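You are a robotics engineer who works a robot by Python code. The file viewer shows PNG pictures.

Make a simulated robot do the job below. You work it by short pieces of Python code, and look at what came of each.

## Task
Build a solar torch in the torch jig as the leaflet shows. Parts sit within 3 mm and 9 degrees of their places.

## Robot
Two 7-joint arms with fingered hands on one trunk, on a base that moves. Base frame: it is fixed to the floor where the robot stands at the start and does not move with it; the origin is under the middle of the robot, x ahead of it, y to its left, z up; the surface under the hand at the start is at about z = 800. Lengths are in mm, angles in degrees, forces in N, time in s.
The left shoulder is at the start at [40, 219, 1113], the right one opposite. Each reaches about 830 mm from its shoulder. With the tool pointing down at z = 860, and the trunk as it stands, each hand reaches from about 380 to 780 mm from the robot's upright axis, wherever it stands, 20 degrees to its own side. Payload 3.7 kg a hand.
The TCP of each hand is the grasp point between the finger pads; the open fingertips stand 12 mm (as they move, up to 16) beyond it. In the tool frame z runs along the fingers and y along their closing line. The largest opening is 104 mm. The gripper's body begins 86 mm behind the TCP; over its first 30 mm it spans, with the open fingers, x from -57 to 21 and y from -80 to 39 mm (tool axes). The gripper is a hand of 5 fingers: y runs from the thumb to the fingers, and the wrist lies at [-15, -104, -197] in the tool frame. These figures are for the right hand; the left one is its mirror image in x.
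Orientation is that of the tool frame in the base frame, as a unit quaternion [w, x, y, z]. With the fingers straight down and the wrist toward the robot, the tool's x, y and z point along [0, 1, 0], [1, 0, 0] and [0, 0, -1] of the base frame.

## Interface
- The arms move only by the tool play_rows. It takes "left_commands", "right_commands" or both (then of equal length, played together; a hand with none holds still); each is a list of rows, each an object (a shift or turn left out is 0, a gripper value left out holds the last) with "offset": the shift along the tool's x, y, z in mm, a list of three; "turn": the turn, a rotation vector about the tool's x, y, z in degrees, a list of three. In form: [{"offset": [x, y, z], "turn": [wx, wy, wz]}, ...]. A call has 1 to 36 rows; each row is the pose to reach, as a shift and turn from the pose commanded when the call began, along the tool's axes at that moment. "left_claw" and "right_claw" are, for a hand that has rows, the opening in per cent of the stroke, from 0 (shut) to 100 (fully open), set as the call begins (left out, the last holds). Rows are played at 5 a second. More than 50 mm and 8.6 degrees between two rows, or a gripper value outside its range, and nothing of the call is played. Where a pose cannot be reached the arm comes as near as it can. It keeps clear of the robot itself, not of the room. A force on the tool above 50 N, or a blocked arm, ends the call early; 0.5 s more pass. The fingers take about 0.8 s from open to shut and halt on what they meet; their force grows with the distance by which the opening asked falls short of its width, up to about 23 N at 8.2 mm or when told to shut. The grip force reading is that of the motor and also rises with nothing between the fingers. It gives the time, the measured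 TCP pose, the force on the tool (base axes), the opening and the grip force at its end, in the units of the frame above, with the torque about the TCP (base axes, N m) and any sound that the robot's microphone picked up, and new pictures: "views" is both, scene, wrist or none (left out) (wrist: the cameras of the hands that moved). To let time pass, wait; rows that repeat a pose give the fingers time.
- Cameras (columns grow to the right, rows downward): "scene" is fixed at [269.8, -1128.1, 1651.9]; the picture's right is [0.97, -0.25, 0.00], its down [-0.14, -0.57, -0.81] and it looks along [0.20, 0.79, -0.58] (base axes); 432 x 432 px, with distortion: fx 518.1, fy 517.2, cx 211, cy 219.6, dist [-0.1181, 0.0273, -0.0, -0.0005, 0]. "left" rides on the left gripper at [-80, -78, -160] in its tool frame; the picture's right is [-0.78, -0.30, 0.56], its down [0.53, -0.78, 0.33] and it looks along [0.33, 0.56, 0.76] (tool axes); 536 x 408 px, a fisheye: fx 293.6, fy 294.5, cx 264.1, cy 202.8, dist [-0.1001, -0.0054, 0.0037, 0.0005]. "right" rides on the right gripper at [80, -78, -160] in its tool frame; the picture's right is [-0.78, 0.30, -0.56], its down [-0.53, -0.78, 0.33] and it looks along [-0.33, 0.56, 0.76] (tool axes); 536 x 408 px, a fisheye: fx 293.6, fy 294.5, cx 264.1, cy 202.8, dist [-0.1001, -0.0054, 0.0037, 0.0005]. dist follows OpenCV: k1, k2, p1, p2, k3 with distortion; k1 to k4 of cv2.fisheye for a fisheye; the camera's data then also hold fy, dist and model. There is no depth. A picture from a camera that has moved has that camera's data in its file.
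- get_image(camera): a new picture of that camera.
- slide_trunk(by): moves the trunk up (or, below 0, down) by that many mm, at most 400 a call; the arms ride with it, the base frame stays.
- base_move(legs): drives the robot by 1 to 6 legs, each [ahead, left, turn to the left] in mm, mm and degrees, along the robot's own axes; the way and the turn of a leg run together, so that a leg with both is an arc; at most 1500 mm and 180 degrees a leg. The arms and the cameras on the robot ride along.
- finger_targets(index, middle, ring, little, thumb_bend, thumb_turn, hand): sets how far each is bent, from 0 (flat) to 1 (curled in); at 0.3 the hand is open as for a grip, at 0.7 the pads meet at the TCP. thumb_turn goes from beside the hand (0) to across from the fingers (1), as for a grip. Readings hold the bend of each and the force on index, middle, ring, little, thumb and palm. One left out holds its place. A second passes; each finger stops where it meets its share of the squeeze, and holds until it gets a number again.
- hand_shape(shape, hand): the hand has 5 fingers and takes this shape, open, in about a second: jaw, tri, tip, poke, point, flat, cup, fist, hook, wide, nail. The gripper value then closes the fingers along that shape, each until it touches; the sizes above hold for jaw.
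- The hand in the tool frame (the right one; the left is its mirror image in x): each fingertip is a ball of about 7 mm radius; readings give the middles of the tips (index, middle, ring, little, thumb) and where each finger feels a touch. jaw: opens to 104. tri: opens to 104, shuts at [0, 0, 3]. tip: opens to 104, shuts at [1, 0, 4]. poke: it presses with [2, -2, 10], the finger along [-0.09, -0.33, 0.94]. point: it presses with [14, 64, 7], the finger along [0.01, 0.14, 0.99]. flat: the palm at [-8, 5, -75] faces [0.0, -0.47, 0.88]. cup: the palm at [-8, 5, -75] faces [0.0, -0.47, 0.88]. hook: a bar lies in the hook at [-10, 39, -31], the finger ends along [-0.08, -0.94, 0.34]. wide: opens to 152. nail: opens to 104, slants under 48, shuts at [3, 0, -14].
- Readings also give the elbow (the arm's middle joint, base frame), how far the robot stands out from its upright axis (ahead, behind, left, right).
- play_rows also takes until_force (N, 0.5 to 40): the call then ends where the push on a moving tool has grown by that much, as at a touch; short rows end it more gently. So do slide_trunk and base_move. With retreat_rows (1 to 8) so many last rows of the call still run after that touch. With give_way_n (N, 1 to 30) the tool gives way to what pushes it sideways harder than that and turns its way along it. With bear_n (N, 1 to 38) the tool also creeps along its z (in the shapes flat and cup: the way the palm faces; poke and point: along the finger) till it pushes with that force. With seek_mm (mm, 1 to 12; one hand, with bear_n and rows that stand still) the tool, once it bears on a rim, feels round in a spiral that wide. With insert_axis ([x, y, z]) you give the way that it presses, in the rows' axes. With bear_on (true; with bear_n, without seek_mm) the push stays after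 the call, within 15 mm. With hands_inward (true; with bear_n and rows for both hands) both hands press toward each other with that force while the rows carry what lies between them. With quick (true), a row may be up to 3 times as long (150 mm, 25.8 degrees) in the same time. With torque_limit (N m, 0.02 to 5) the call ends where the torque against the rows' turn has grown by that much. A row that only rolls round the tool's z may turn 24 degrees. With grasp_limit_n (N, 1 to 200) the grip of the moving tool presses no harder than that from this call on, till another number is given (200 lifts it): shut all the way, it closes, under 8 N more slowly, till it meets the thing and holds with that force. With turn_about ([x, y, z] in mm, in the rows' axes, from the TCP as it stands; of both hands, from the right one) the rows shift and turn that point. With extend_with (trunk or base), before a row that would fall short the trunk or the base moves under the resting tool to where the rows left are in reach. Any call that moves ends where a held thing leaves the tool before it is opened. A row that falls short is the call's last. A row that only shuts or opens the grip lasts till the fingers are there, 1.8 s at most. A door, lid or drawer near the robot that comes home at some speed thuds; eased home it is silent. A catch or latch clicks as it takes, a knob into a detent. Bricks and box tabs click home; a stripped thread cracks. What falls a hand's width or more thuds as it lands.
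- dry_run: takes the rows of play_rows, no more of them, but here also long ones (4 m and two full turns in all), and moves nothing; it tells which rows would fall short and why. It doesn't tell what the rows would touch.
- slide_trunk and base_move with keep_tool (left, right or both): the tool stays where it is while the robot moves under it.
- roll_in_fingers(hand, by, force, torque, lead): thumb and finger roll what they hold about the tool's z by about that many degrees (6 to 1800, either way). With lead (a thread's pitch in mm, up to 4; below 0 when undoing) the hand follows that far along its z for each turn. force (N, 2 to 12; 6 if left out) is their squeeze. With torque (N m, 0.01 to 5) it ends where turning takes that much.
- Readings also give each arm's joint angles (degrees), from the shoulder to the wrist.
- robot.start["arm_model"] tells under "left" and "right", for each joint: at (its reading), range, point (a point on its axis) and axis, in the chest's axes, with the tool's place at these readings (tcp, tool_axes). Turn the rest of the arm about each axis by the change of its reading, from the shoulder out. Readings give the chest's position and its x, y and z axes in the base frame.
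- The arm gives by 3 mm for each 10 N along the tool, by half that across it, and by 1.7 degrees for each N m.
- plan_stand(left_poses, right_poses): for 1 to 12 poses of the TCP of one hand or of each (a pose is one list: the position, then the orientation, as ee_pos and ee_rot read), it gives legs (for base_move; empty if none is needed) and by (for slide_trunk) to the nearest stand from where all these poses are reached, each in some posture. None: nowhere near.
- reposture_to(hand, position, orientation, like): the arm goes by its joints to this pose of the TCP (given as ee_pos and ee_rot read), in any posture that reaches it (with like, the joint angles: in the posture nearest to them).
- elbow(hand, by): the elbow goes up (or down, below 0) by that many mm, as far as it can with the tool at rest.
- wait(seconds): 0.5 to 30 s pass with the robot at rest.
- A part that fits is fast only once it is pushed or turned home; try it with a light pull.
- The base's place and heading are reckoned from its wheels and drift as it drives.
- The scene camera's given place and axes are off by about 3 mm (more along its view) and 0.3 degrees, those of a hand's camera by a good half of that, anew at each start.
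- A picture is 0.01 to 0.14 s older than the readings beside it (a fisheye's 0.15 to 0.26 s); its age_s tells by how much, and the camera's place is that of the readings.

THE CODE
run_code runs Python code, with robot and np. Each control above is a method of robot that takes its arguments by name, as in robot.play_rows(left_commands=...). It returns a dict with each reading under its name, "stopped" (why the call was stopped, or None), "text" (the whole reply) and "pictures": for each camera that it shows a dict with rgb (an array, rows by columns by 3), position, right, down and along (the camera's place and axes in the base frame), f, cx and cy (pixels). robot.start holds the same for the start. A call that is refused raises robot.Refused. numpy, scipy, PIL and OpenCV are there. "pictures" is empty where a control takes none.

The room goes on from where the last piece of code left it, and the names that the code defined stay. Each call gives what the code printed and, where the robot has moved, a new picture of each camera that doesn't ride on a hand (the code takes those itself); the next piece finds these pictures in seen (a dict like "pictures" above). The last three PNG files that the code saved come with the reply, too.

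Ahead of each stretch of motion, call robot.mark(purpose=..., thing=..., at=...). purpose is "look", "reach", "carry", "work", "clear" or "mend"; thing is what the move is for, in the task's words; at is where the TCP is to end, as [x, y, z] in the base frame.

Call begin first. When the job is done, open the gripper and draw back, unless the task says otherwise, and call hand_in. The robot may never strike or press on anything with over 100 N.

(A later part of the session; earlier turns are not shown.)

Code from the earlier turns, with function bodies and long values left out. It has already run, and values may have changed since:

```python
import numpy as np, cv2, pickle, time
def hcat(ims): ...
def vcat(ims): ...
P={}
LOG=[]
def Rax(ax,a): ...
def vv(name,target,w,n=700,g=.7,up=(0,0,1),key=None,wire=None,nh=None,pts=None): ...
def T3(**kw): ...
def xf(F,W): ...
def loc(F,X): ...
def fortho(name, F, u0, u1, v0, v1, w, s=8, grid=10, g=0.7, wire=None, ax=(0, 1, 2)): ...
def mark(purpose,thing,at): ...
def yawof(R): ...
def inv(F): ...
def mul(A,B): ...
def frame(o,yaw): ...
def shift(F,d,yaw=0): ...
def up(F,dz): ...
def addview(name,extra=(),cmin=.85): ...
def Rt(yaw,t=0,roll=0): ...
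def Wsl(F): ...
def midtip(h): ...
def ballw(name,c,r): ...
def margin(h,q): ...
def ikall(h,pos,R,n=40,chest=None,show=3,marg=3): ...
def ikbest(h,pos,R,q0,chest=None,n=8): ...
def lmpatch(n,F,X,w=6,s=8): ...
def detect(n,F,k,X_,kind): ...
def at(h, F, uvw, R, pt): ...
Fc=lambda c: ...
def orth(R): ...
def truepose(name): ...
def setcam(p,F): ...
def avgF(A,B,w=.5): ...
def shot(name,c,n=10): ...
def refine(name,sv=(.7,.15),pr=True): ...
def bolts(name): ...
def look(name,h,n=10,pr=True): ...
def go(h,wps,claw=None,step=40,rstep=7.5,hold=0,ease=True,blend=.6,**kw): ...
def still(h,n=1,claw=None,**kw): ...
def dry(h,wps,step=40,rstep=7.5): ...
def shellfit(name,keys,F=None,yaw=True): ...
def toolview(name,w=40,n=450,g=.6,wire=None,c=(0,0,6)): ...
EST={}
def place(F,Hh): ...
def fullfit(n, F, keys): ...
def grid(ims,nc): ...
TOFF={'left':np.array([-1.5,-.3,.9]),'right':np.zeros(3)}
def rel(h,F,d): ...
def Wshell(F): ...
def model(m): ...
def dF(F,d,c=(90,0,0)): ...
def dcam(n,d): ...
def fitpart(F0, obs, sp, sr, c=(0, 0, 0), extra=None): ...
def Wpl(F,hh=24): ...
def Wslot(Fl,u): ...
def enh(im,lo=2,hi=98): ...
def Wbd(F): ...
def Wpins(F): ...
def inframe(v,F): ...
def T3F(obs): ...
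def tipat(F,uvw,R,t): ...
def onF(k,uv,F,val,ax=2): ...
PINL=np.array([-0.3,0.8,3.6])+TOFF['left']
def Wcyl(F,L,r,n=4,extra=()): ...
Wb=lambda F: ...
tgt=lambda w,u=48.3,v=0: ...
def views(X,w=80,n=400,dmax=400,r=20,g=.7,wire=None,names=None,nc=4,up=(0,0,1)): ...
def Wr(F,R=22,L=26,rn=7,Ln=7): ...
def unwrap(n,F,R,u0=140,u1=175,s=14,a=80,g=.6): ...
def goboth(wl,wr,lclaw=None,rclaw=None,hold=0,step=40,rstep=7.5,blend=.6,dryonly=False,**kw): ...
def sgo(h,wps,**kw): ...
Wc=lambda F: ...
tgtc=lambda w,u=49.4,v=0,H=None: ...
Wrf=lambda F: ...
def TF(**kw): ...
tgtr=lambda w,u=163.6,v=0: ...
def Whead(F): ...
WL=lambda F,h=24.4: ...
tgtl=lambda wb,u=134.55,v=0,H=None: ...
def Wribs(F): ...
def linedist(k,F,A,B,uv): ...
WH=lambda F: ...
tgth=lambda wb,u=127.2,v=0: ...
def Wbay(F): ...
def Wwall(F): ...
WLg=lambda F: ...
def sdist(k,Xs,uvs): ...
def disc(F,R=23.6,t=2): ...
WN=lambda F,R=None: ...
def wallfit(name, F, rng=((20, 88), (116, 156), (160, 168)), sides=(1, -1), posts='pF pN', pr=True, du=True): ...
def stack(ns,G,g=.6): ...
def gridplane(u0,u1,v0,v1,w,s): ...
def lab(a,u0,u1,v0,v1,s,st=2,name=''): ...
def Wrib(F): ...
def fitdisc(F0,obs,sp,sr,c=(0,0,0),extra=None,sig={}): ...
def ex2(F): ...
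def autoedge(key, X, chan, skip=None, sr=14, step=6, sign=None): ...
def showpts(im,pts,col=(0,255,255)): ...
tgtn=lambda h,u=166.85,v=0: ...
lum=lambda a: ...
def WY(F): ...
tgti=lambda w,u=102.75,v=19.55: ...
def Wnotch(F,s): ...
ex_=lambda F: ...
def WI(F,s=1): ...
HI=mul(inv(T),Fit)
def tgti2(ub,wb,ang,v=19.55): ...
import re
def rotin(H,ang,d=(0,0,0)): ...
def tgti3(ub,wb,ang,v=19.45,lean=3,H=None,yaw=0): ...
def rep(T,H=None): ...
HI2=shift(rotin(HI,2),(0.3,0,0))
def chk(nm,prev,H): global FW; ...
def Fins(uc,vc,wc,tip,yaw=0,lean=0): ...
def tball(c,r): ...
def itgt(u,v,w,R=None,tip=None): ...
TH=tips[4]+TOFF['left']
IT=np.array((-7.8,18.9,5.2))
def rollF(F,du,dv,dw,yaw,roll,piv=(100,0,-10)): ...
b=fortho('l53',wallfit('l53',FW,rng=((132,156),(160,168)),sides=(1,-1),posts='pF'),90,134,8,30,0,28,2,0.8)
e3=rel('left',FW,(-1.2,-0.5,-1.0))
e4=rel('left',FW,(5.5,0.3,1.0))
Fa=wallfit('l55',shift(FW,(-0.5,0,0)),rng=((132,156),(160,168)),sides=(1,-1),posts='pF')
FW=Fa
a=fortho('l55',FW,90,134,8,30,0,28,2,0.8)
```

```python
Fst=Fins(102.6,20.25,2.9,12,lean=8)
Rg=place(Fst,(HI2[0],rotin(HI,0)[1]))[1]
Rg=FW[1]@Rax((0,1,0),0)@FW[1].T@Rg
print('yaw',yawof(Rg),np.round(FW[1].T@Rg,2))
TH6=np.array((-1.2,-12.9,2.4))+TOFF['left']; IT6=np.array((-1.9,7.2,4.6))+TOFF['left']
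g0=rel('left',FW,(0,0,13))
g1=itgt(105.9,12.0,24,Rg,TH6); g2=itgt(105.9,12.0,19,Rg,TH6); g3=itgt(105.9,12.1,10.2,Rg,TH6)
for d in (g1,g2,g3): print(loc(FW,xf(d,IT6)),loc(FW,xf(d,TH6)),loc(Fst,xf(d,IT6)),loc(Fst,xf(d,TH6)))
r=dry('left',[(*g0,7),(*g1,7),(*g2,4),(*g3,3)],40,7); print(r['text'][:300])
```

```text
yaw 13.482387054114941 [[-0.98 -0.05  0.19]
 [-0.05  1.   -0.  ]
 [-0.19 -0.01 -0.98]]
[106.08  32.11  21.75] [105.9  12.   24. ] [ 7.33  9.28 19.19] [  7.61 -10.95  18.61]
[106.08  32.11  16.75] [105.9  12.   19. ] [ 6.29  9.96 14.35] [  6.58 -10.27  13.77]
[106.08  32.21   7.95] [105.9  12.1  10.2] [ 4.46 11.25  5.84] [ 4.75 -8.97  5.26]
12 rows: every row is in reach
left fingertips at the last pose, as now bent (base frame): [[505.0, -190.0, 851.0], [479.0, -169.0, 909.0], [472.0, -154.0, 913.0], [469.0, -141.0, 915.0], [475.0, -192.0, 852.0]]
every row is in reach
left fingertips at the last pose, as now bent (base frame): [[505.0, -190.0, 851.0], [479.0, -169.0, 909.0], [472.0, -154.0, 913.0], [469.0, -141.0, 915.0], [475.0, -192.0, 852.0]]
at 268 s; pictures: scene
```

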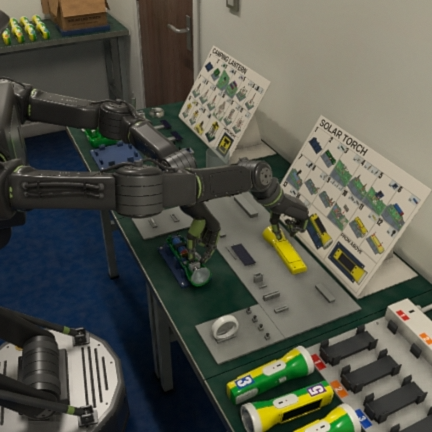

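```python
mark('mend','far side insert',list(map(float,g3[0])))
r=sgo('left',[(*g0,10)])
r=sgo('left',[(*g1,9),(*g2,4)],claw=6.5,hold=1)
print(re.findall('left_(?:fingertips|touch|bend|shape).*',LOG[-1][2]))
look('l56','left')
Fa=wallfit('l56',FW,rng=((120,156),(160,168)),sides=(1,-1)); Fb=wallfit('l56',FW,rng=((20,88),(116,156),(160,168)),sides=(-1,)); FW=avgF(Fa,Fb)
tips=np.array(eval(re.findall('left_fingertips: (.*)',LOG[-1][2])[0])); IT=tips[0]+TOFF['left']; TH=tips[4]+TOFF['left']
print(loc(FW,xf(EST['left'],IT)),loc(FW,xf(EST['left'],TH)))
Fst=Fins(102.6,20.25,2.9,12,lean=8)
X=xf(FW,(106,19,8))
hcat([enh(vv('l56',X,50,800,0.9),1,99.8),vv('l56',X,50,800,0.9,wire=WI(Fst,1)+Wnotch(FW,1)+[ballw('l56',xf(EST['left'],IT),6.5),ballw('l56',xf(EST['left'],TH),7.5)])]).save('a.png')
```

```text
3 rows: every row is in reach
left fingertips at the last pose, as now bent (base frame): [[488.0, -211.0, 865.0], [488.0, -181.0, 925.0], [482.0, -165.0, 929.0], [480.0, -152.0, 931.0], [462.0, -212.0, 879.0]]
[268.7] stop=None pos=[471.5, -209.3, 875.4] F=[-0.2, 0.5, 0.3] T=[0.0, 0.02, 0.01] gap=14.6 gf=0.0 ff=[0.1, 0.1, 0.0, 0.0, 0.1, 0.0]
    left joints allow a turn about the tool's z of: [70.0, -20.0]
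7 rows: every row is in reach
left fingertips at the last pose, as now bent (base frame): [[505.0, -190.0, 860.0], [479.0, -169.0, 918.0], [472.0, -153.0, 922.0], [469.0, -141.0, 924.0], [475.0, -192.0, 861.0]]
[270.7] stop=None pos=[485.5, -187.4, 862.6] F=[0.7, 0.0, -0.1] T=[0.0, 0.02, -0.01] gap=9.3 gf=0.0 ff=[0.0, 0.0, 0.0, 0.0, 0.0, 0.0]
    left joints allow a turn about the tool's z of: [70.0, -30.0]
['left_shape: tip', 'left_bend: [0.68, 0.93, 0.95, 0.96, 0.67, 1.0]', 'left_fingertips: [[-0.9, 10.3, 3.4], [8.7, -4.3, -46.3], [24.4, -7.1, -54.4], [36.7, -7.2, -61.5], [-0.6, -10.8, 3.4]]']
l56 64 before 0.55 after 0.12 [ 0.84 -0.43 -0.05 -0.06 -0.05  0.04]
  true [ 484.18 -187.03  863.21] bias [-1.32  0.37  0.61] yaw 13.5 bolts 2
l56 26 shell [-1.04 -0.45 -1.72] yaw 1.14 rms 0.17
l56 23 shell [-1.07 -0.28 -1.72] yaw 1.04 rms 0.15
[104.27  35.52  16.75] [104.77  14.43  16.94]
at 271 s; pictures: scene, a.png
```

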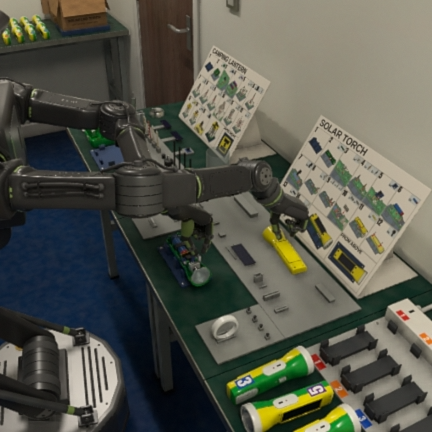

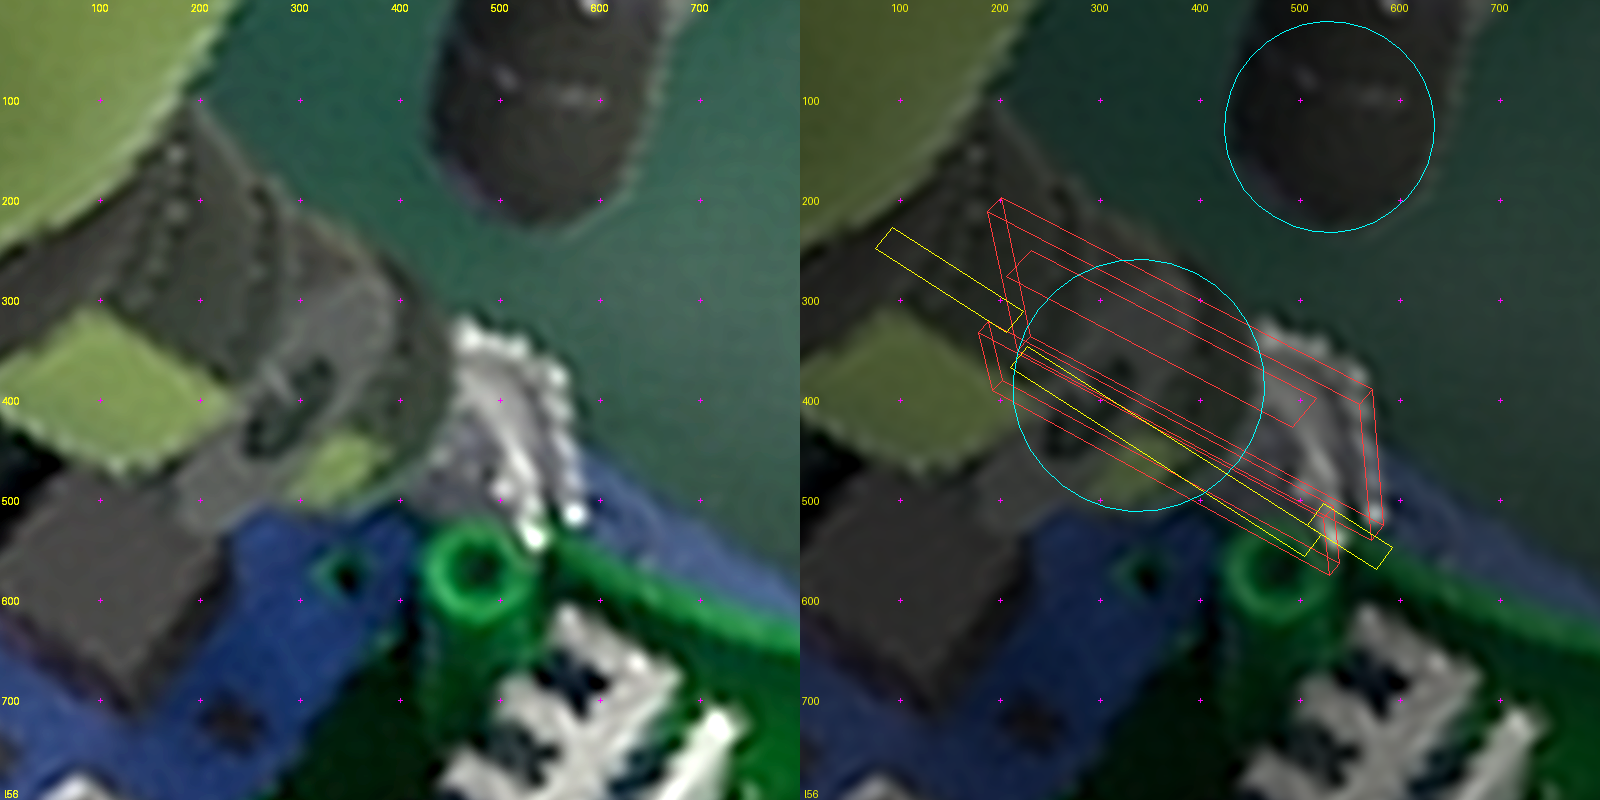

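```python
F56=FW
F55=wallfit('l55',FW,rng=((132,156),(160,168)),sides=(1,-1),posts='pF')
a=fortho('l56',F56,100,126,12,34,0,36,1,0.8); b=fortho('l55',F55,96,122,12,28,0,36,1,0.8)
hcat([enh(a,0.5,99.9),enh(b,0.5,99.9)]).save('a.png')
print(loc(F56,P['l56']['position']),loc(F55,P['l55']['position']))
```

```text
l55 19 shell [-1.01 -0.22 -1.72] yaw 0.61 rms 0.21
[153.24 -48.89 194.53] [159.34  21.04 212.55]
at 271 s; pictures: a.png
```

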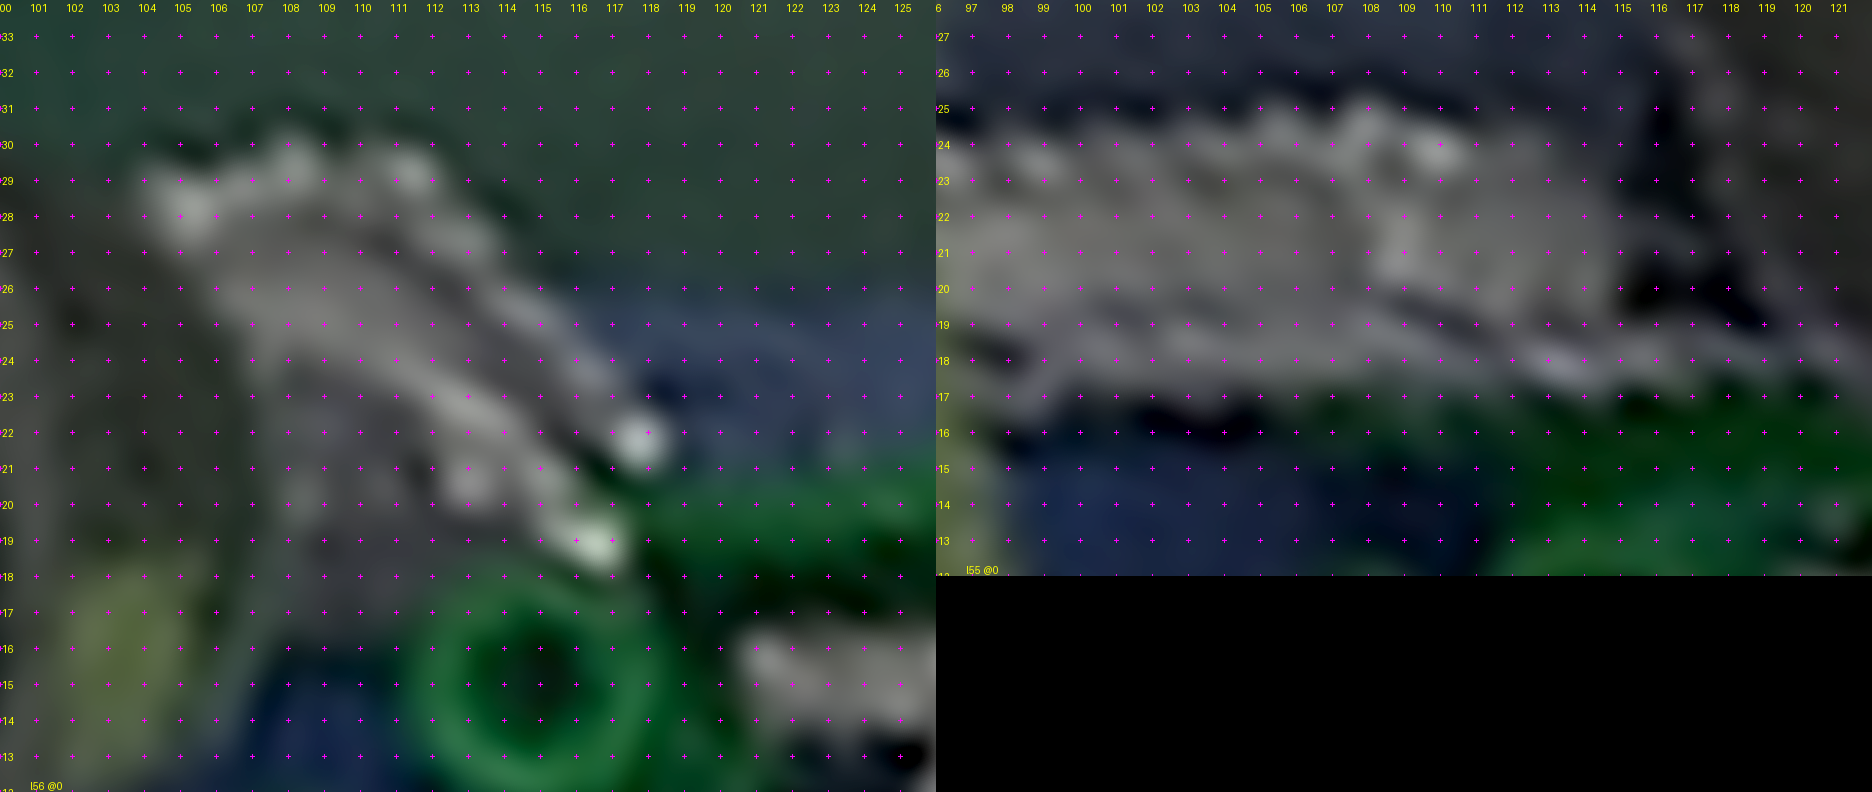

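```python
FW=F56
Fst=Fins(102.6,20.45,3.7,15,lean=9)
TH=np.array((-2.2,-11.2,3.8)); IT=np.array((-2.5,10.2,4.8))
th=loc(FW,xf(Fst,(4.6,-8.7,4.6))); print(th)
Rg=EST['left'][1]
Rg=FW[1]@Rax((1,0,0),-2)@FW[1].T@Rg
g2=itgt(th[0],th[1]-0.1,16.5,Rg,TH); g3=itgt(*th,Rg,TH)
print(loc(Fst,xf(g3,IT)),loc(Fst,xf(g3,TH)))
r=sgo('left',[(*g2,3),(*g3,2.2)],hold=1,until_force=3)
print(re.findall('left_(?:touch).*',LOG[-1][2]))
look('l57','left')
Fa=wallfit('l57',FW,rng=((120,156),(160,168)),sides=(1,-1)); Fb=wallfit('l57',FW,rng=((20,88),(116,156),(160,168)),sides=(-1,)); FW=avgF(Fa,Fb)
Fst=Fins(102.6,20.45,3.7,15,lean=9)
print(loc(FW,xf(EST['left'],IT)),loc(FW,xf(EST['left'],TH)),loc(Fst,xf(EST['left'],IT)),loc(Fst,xf(EST['left'],TH)))
X=xf(FW,(106,19,8))
hcat([enh(vv('l57',X,50,800,0.9),1,99.8),vv('l57',X,50,800,0.9,wire=WI(Fst,1)+Wnotch(FW,1)+[ballw('l57',xf(EST['left'],IT),6.5),ballw('l57',xf(EST['left'],TH),7.5)])]).save('a.png')
```

```text
[105.52  12.58  10.59]
[ 3.8  12.65  6.19] [ 4.6 -8.7  4.6]
5 rows: every row is in reach
left fingertips at the last pose, as now bent (base frame): [[494.0, -188.0, 852.0], [478.0, -172.0, 901.0], [471.0, -156.0, 906.0], [468.0, -144.0, 911.0], [473.0, -192.0, 854.0]]
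[272.0] stop=None pos=[485.1, -188.7, 855.0] F=[-0.3, 0.2, -0.2] T=[-0.01, 0.03, -0.02] gap=9.3 gf=0.0 ff=[0.0, 0.1, 0.1, 0.0, 0.1, 0.0]
    left joints allow a turn about the tool's z of: [70.0, -20.0]
[]
l57 57 before 0.75 after 0.13 [ 0.61 -0.05 -0.34 -0.17 -0.03  0.08]
  true [ 483.7  -187.8   855.59] bias [-1.4   0.9   0.59] yaw 13.6 bolts 2
l57 26 shell [-0.91  0.04 -1.72] yaw 0.97 rms 0.22
l57 24 shell [-0.96  0.   -1.72] yaw 1.08 rms 0.14
[104.96  34.61   8.35] [105.31  13.27  10.19] [ 3.48 13.38  6.05] [ 4.3  -7.96  4.38]
at 272 s; pictures: scene, a.png
```

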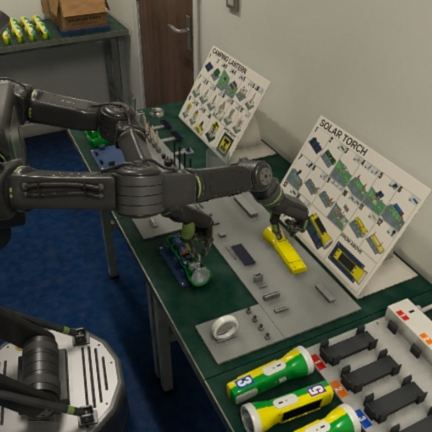

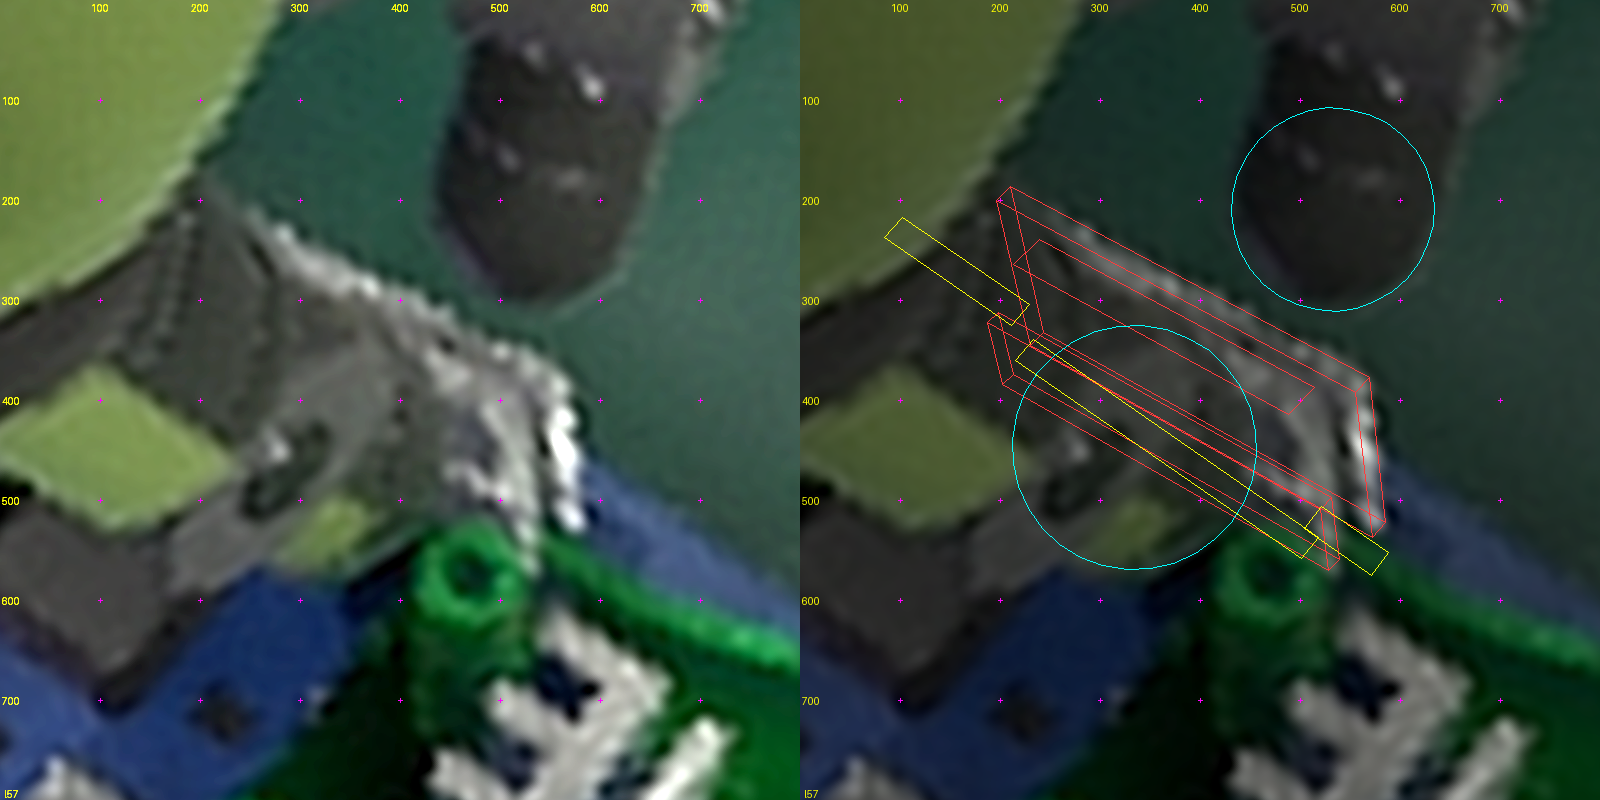

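```python
h1=rel('left',FW,(0.2,-1.7,-0.1))
r=sgo('left',[(*h1,3)],claw=0,hold=2,grasp_limit_n=4)
print(re.findall('left_(?:touch|fingertips).*',LOG[-1][2]))
look('l58','left')
Fa=wallfit('l58',FW,rng=((120,156),(160,168)),sides=(1,-1)); Fb=wallfit('l58',FW,rng=((20,88),(116,156),(160,168)),sides=(-1,)); FW=avgF(Fa,Fb)
Fst=Fins(102.6,20.45,3.7,15,lean=9)
X=xf(FW,(106,19,8))
hcat([enh(vv('l58',X,50,800,0.9),1,99.8),vv('l58',X,50,800,0.9,wire=WI(Fst,1)+Wnotch(FW,1))]).save('a.png')
enh(fortho('l58',FW,90,126,12,34,0,30,2,0.8),0.5,99.9).save('b.png')
print(loc(Fst,xf(EST['left'],PINL)))
```

```text
1 rows: every row is in reach
left fingertips at the last pose, as now bent (base frame): [[492.0, -189.0, 852.0], [476.0, -173.0, 901.0], [470.0, -157.0, 906.0], [466.0, -145.0, 911.0], [471.0, -193.0, 854.0]]
[273.1] stop=None pos=[483.3, -189.7, 857.7] F=[-0.5, 0.0, 0.4] T=[0.02, 0.01, -0.02] gap=3.6 gf=4.6 ff=[2.5, 0.0, 0.0, 0.1, 3.0, 0.1]
    left joints allow a turn about the tool's z of: [70.0, -20.0]
['left_fingertips: [[-1.5, 6.5, 4.8], [9.4, -3.1, -49.7], [25.2, -6.7, -58.2], [35.8, -8.2, -65.5], [0.3, -8.9, 1.5]]', 'left_touch: [[-1.4, 1.4, 2.5], -, -, -, [-0.3, -1.6, 4.9]]']
l58 57 before 0.42 after 0.13 [ 0.91 -0.38  0.44 -0.07 -0.01  0.06]
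  true [ 481.91 -188.17  855.81] bias [-1.39  1.53 -1.89] yaw 13.6 bolts 2
l58 29 shell [-0.81 -0.03 -1.72] yaw 1.39 rms 0.19
l58 25 shell [-0.84  0.13 -1.72] yaw 1.30 rms 0.15
[3.36 1.64 5.05]
at 273 s; pictures: scene, a.png, b.png
```

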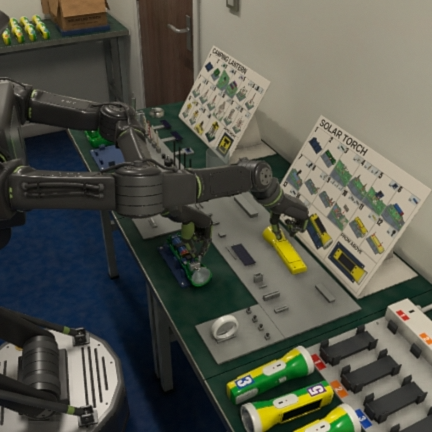

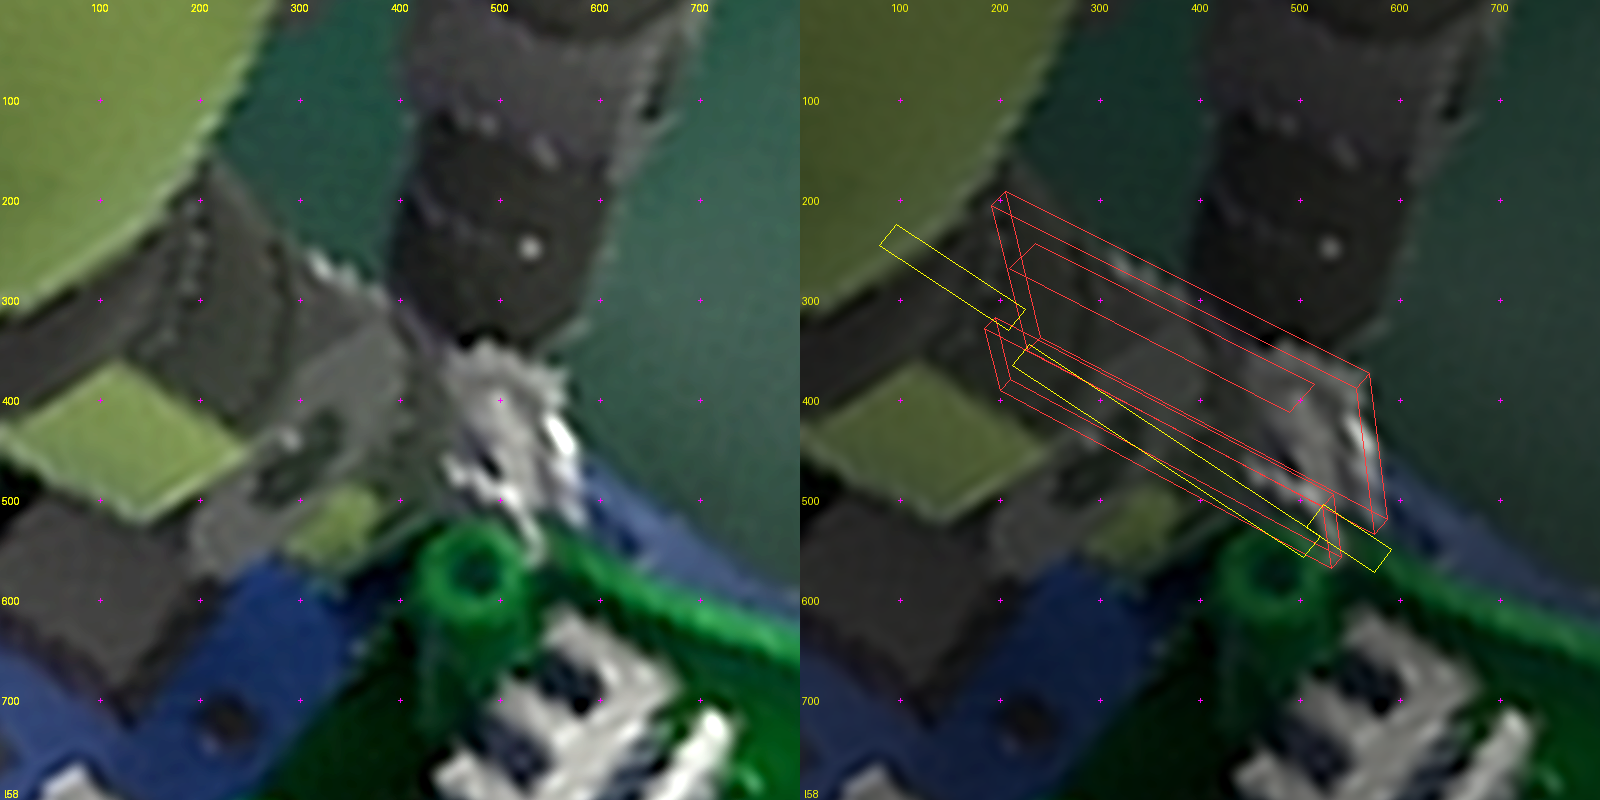

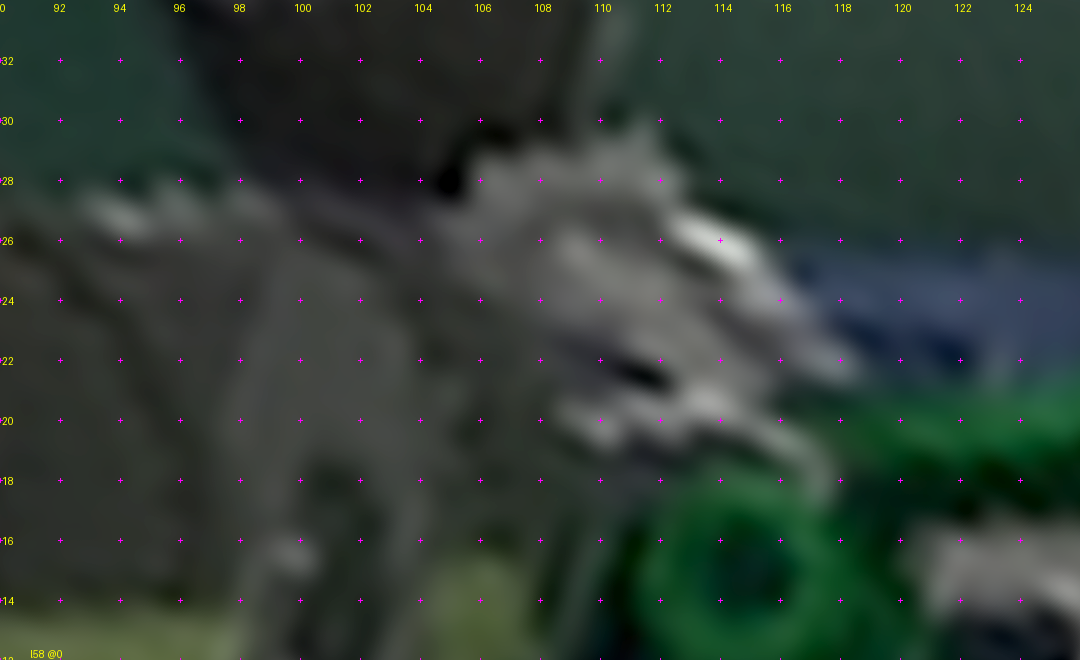

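```python
HI4=mul(inv(EST['left']),Fins(102.6,20.35,3.65,15,lean=7.5))
k1=place(Fins(102.45,20.25,6.0,4,lean=6),HI4)
print(loc(FW,xf(k1,np.array((-1.2,-9.2,3)))), yawof(k1[1]))
r=sgo('left',[(*k1,2)],rstep=3.5,hold=1)
def chk2(nm,H):
    global FW
    look(nm,'left')
    Fa=wallfit(nm,FW,rng=((120,156),(160,168)),sides=(1,-1)); Fb=wallfit(nm,FW,rng=((20,88),(116,156),(160,168)),sides=(-1,)); FW=avgF(Fa,Fb)
    Fi=mul(EST['left'],H)
    print('centre',loc(FW,Fi[0]),'tailfl',loc(FW,xf(Fi,(-14.6,0,-7.25))),'headfl',loc(FW,xf(Fi,(14.6,0,-7.25))))
    X=xf(FW,(106,19,8))
    hcat([enh(vv(nm,X,46,800,0.9),1,99.8),vv(nm,X,46,800,0.9,wire=WI(Fi,1)+Wnotch(FW,1))]).save('a.png')
    enh(fortho(nm,FW,90,126,12,34,0,30,2,0.8),0.5,99.9).save('b.png')
    print(loc(FW,P[nm]['position']))
chk2('l59',HI4)
```

```text
[105.29  12.93  12.66] 14.10183949424891
5 rows: every row is in reach
left fingertips at the last pose, as now bent (base frame): [[490.0, -191.0, 855.0], [478.0, -183.0, 909.0], [470.0, -168.0, 918.0], [467.0, -158.0, 924.0], [475.0, -193.0, 857.0]]
[274.4] stop=None pos=[481.3, -189.9, 857.9] F=[0.4, 0.5, 0.0] T=[0.01, 0.0, 0.01] gap=2.7 gf=4.1 ff=[2.9, 0.0, 0.0, 0.0, 2.7, 0.0]
    left joints allow a turn about the tool's z of: [80.0, 0.0]
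l59 62 before 0.52 after 0.15 [ 0.02 -0.15 -0.19 -0.09 -0.11  0.12]
  true [ 481.69 -190.18  858.44] bias [ 0.39 -0.28  0.54] yaw 13.9 bolts 2
l59 25 shell [-0.61 -0.16 -1.72] yaw 1.36 rms 0.17
l59 23 shell [-0.63  0.08 -1.72] yaw 1.23 rms 0.18
centre [102.46  20.08   6.29] tailfl [88.41 19.35 -1.93] headfl [117.53  19.26   0.13]
[187.18 -51.06 177.56]
at 274 s; pictures: scene, a.png, b.png
```

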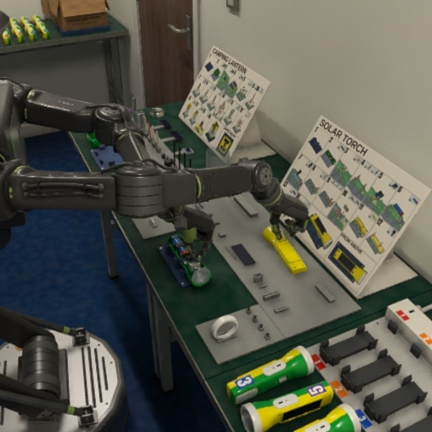

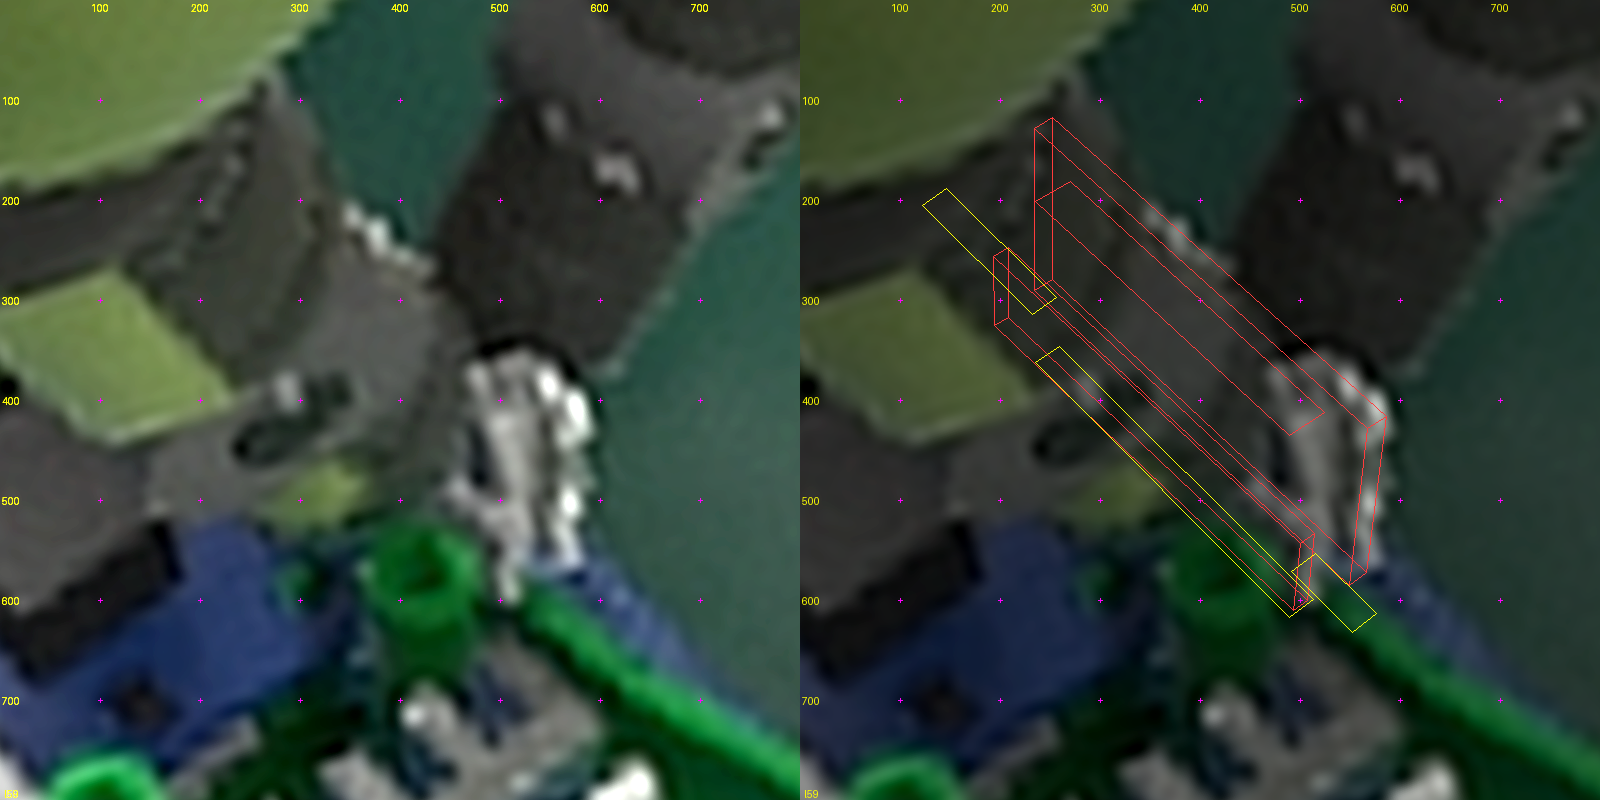

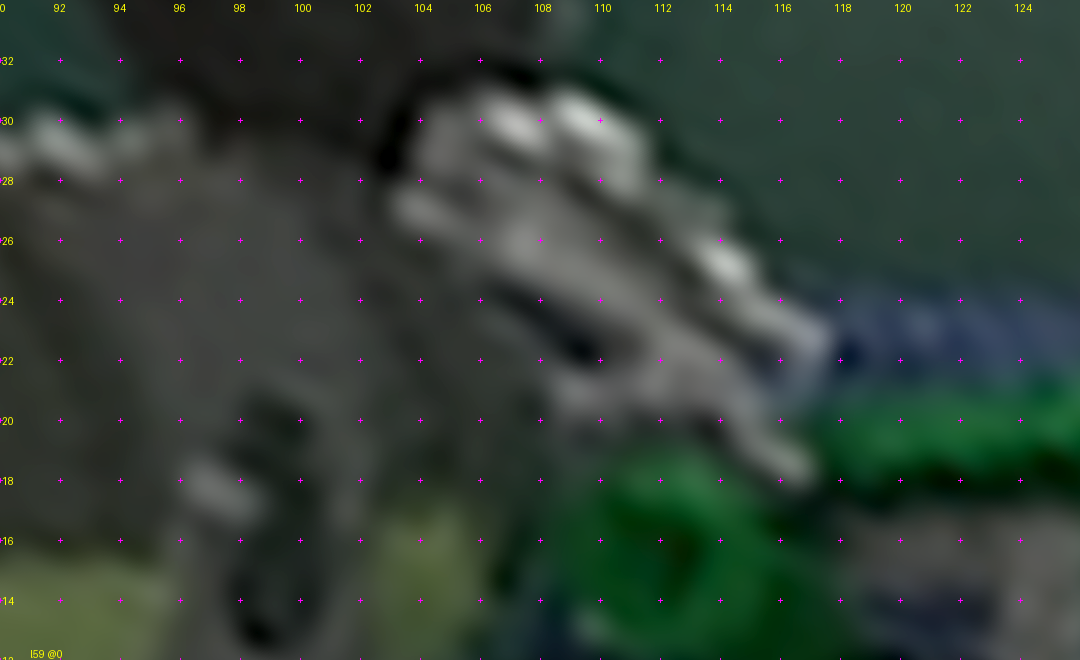

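```python
Fnow=Fins(102.45,20.3,6.7,4,lean=2.5)
X=xf(FW,(108,19,6))
hcat([enh(vv('l59',X,36,700,0.9),1,99.8),vv('l59',X,36,700,0.9,wire=WI(Fnow,1)+Wnotch(FW,1))]).save('c.png')
HI5=mul(inv(EST['left']),Fnow)
k2=place(Fins(102.85,20.0,6.5,3,lean=4),HI5)
print(loc(FW,xf(k2,np.array((-1.2,-9.2,3)))), yawof(k2[1]), k2[0]-EST['left'][0])
r=dry('left',[(*k2,2),(k2[0]-[0,0,2.6],k2[1],2)],40,4); print(r['text'][:200])
```

```text
[105.78  12.63  12.92] 13.800445908620615 [ 0.05 -0.56 -0.27]
3 rows: every row is in reach
left fingertips at the last pose, as now bent (base frame): [[489.0, -191.0, 851.0], [480.0, -184.0, 911.0], [473.0, -169.0, 918.0], [470.0, -159.0, 924.0], [475.0, -194.0, 854.0]]
every row is in reach
left fingertips at the last pose, as now bent (base frame): [[489.0, -191.0, 851.0], [480.0, -184.0, 911.0], [473.0, -169.0, 918.0], [470.0, -159.0, 924.0], [475.0, -194.0, 854.0
at 274 s; pictures: scene, c.png
```

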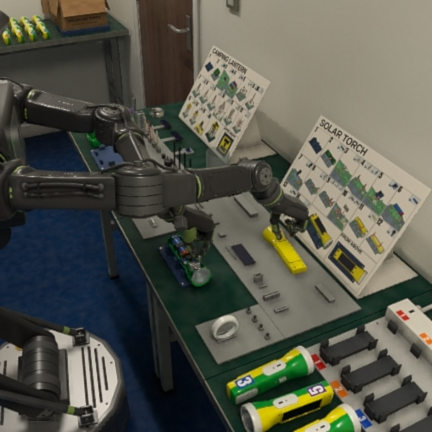

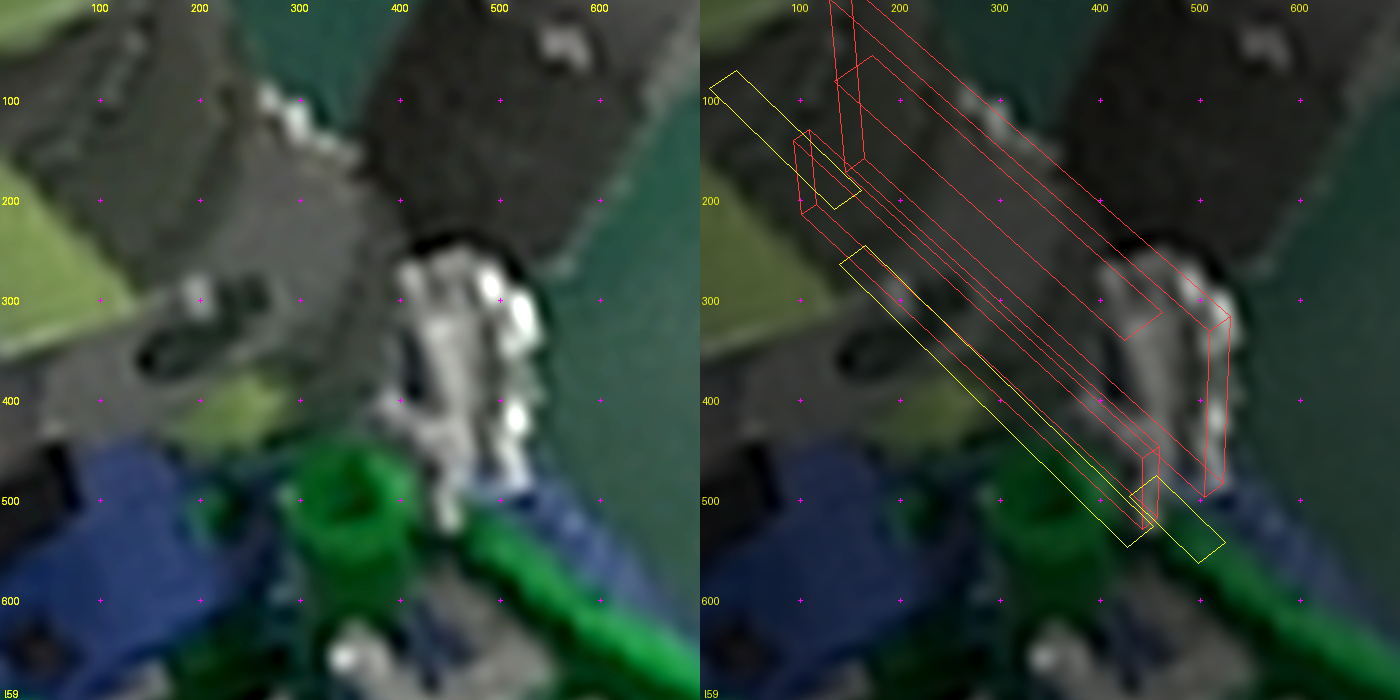

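```python
k3=(k2[0]-[0,0,1.6],k2[1])
r=go('left',[(*k2,2),(*k3,1.6)],rstep=3,hold=1,until_force=2.5)
chk2('l60',HI5)
```

```text
[275.5] stop=None pos=[483.6, -192.2, 857.2] F=[-0.7, -0.1, 1.0] T=[-0.01, 0.01, -0.01] gap=2.7 gf=4.3 ff=[2.9, 0.0, 0.1, 0.0, 3.3, 0.1]
    left joints allow a turn about the tool's z of: [80.0, 0.0]
l60 56 before 1.09 after 0.15 [ 1.36 -0.25 -0.09 -0.15 -0.07  0.01]
  true [ 481.74 -190.44  857.31] bias [-1.86  1.76  0.11] yaw 13.9 bolts 2
l60 25 shell [-0.65 -0.22 -1.72] yaw 1.52 rms 0.18
l60 24 shell [-0.76  0.21 -1.72] yaw 1.24 rms 0.13
centre [102.66  20.     5.64] tailfl [88.46 19.52 -2.34] headfl [117.62  19.53  -0.83]
[190.4  -47.59 176.52]
at 276 s; pictures: scene, a.png, b.png
```

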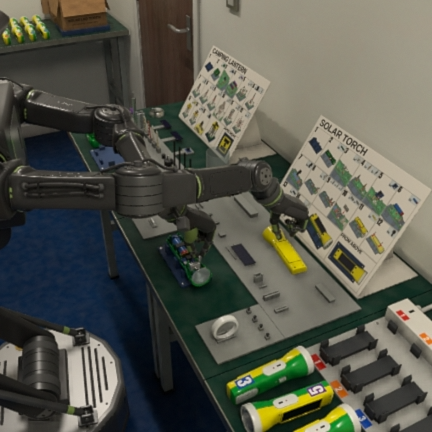

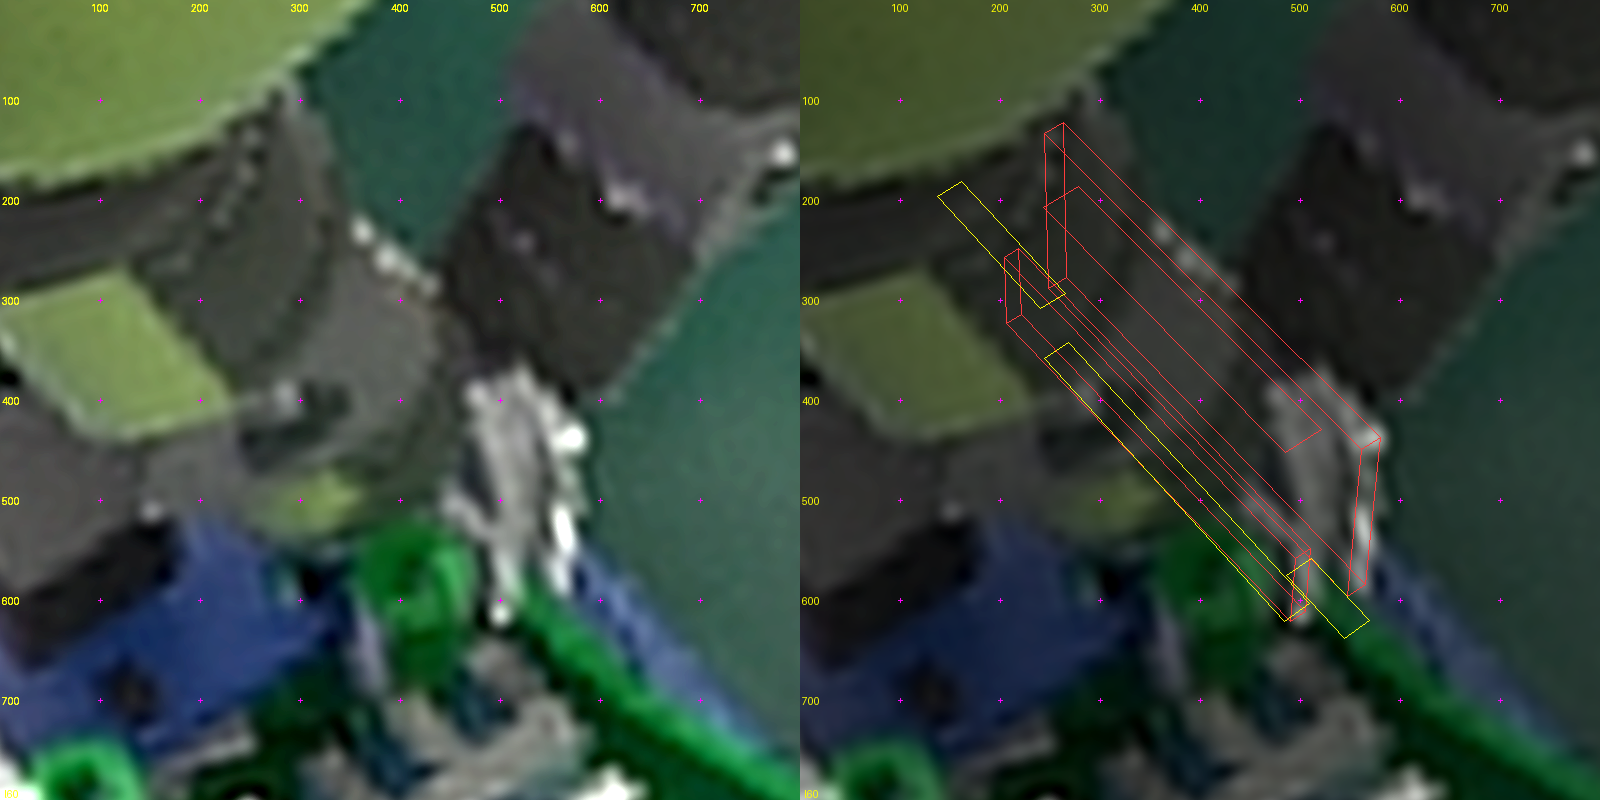

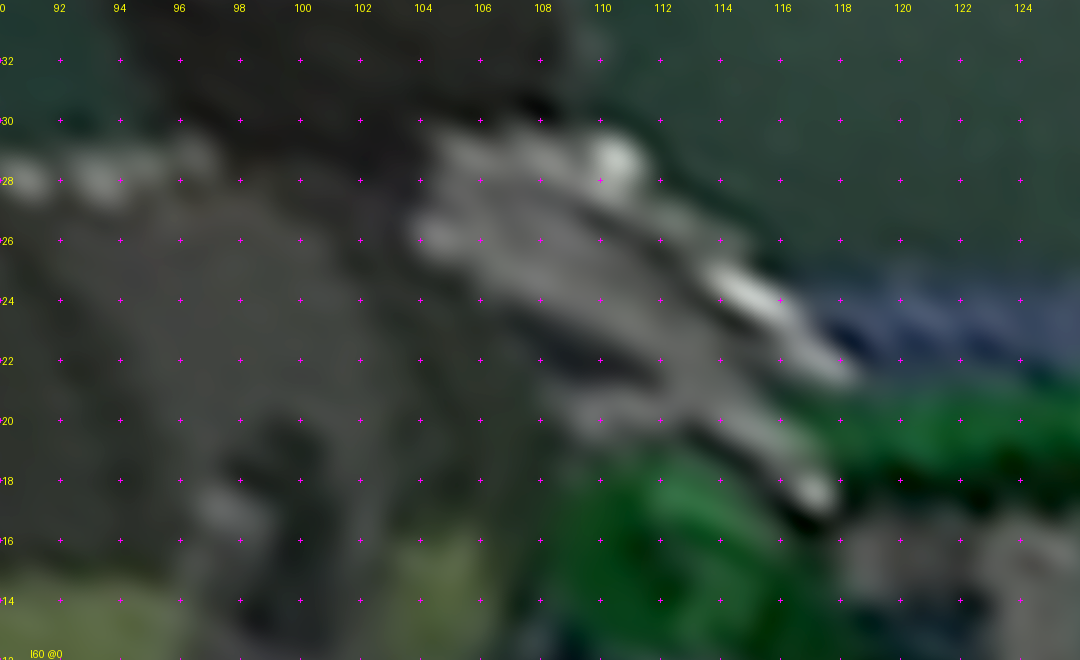

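```python
k4=rel('left',FW,(0.25,0.0,-2.1))
r=sgo('left',[(*k4,1.2)],hold=1,until_force=2.5)
print(re.findall('left_(?:touch).*',LOG[-1][2]))
chk2('l61',HI5)
```

```text
3 rows: every row is in reach
left fingertips at the last pose, as now bent (base frame): [[489.0, -191.0, 850.0], [480.0, -185.0, 910.0], [473.0, -170.0, 917.0], [470.0, -159.0, 923.0], [475.0, -194.0, 853.0]]
[276.5] stop=None pos=[482.5, -191.7, 855.4] F=[-0.4, 1.4, 2.5] T=[-0.02, 0.01, -0.01] gap=3.5 gf=4.0 ff=[3.3, 0.0, 0.1, 0.0, 4.0, 0.0]
    left joints allow a turn about the tool's z of: [80.0, 0.0]
['left_touch: [[-1.0, 1.8, 2.9], -, -, -, [-1.3, -3.3, 4.2]]']
l61 57 before 0.88 after 0.15 [ 1.12 -0.41 -0.29 -0.09 -0.04  0.03]
  true [ 481.86 -190.36  855.49] bias [-0.64  1.34  0.09] yaw 13.9 bolts 2
l61 24 shell [ 0.05  0.47 -1.72] yaw 1.16 rms 0.28
l61 23 shell [-0.04  0.5  -1.72] yaw 1.21 rms 0.16
centre [101.82  19.78   3.82] tailfl [87.62 19.25 -4.16] headfl [116.78  19.36  -2.65]
[189.8  -47.6  174.66]
at 277 s; pictures: scene, a.png, b.png
```

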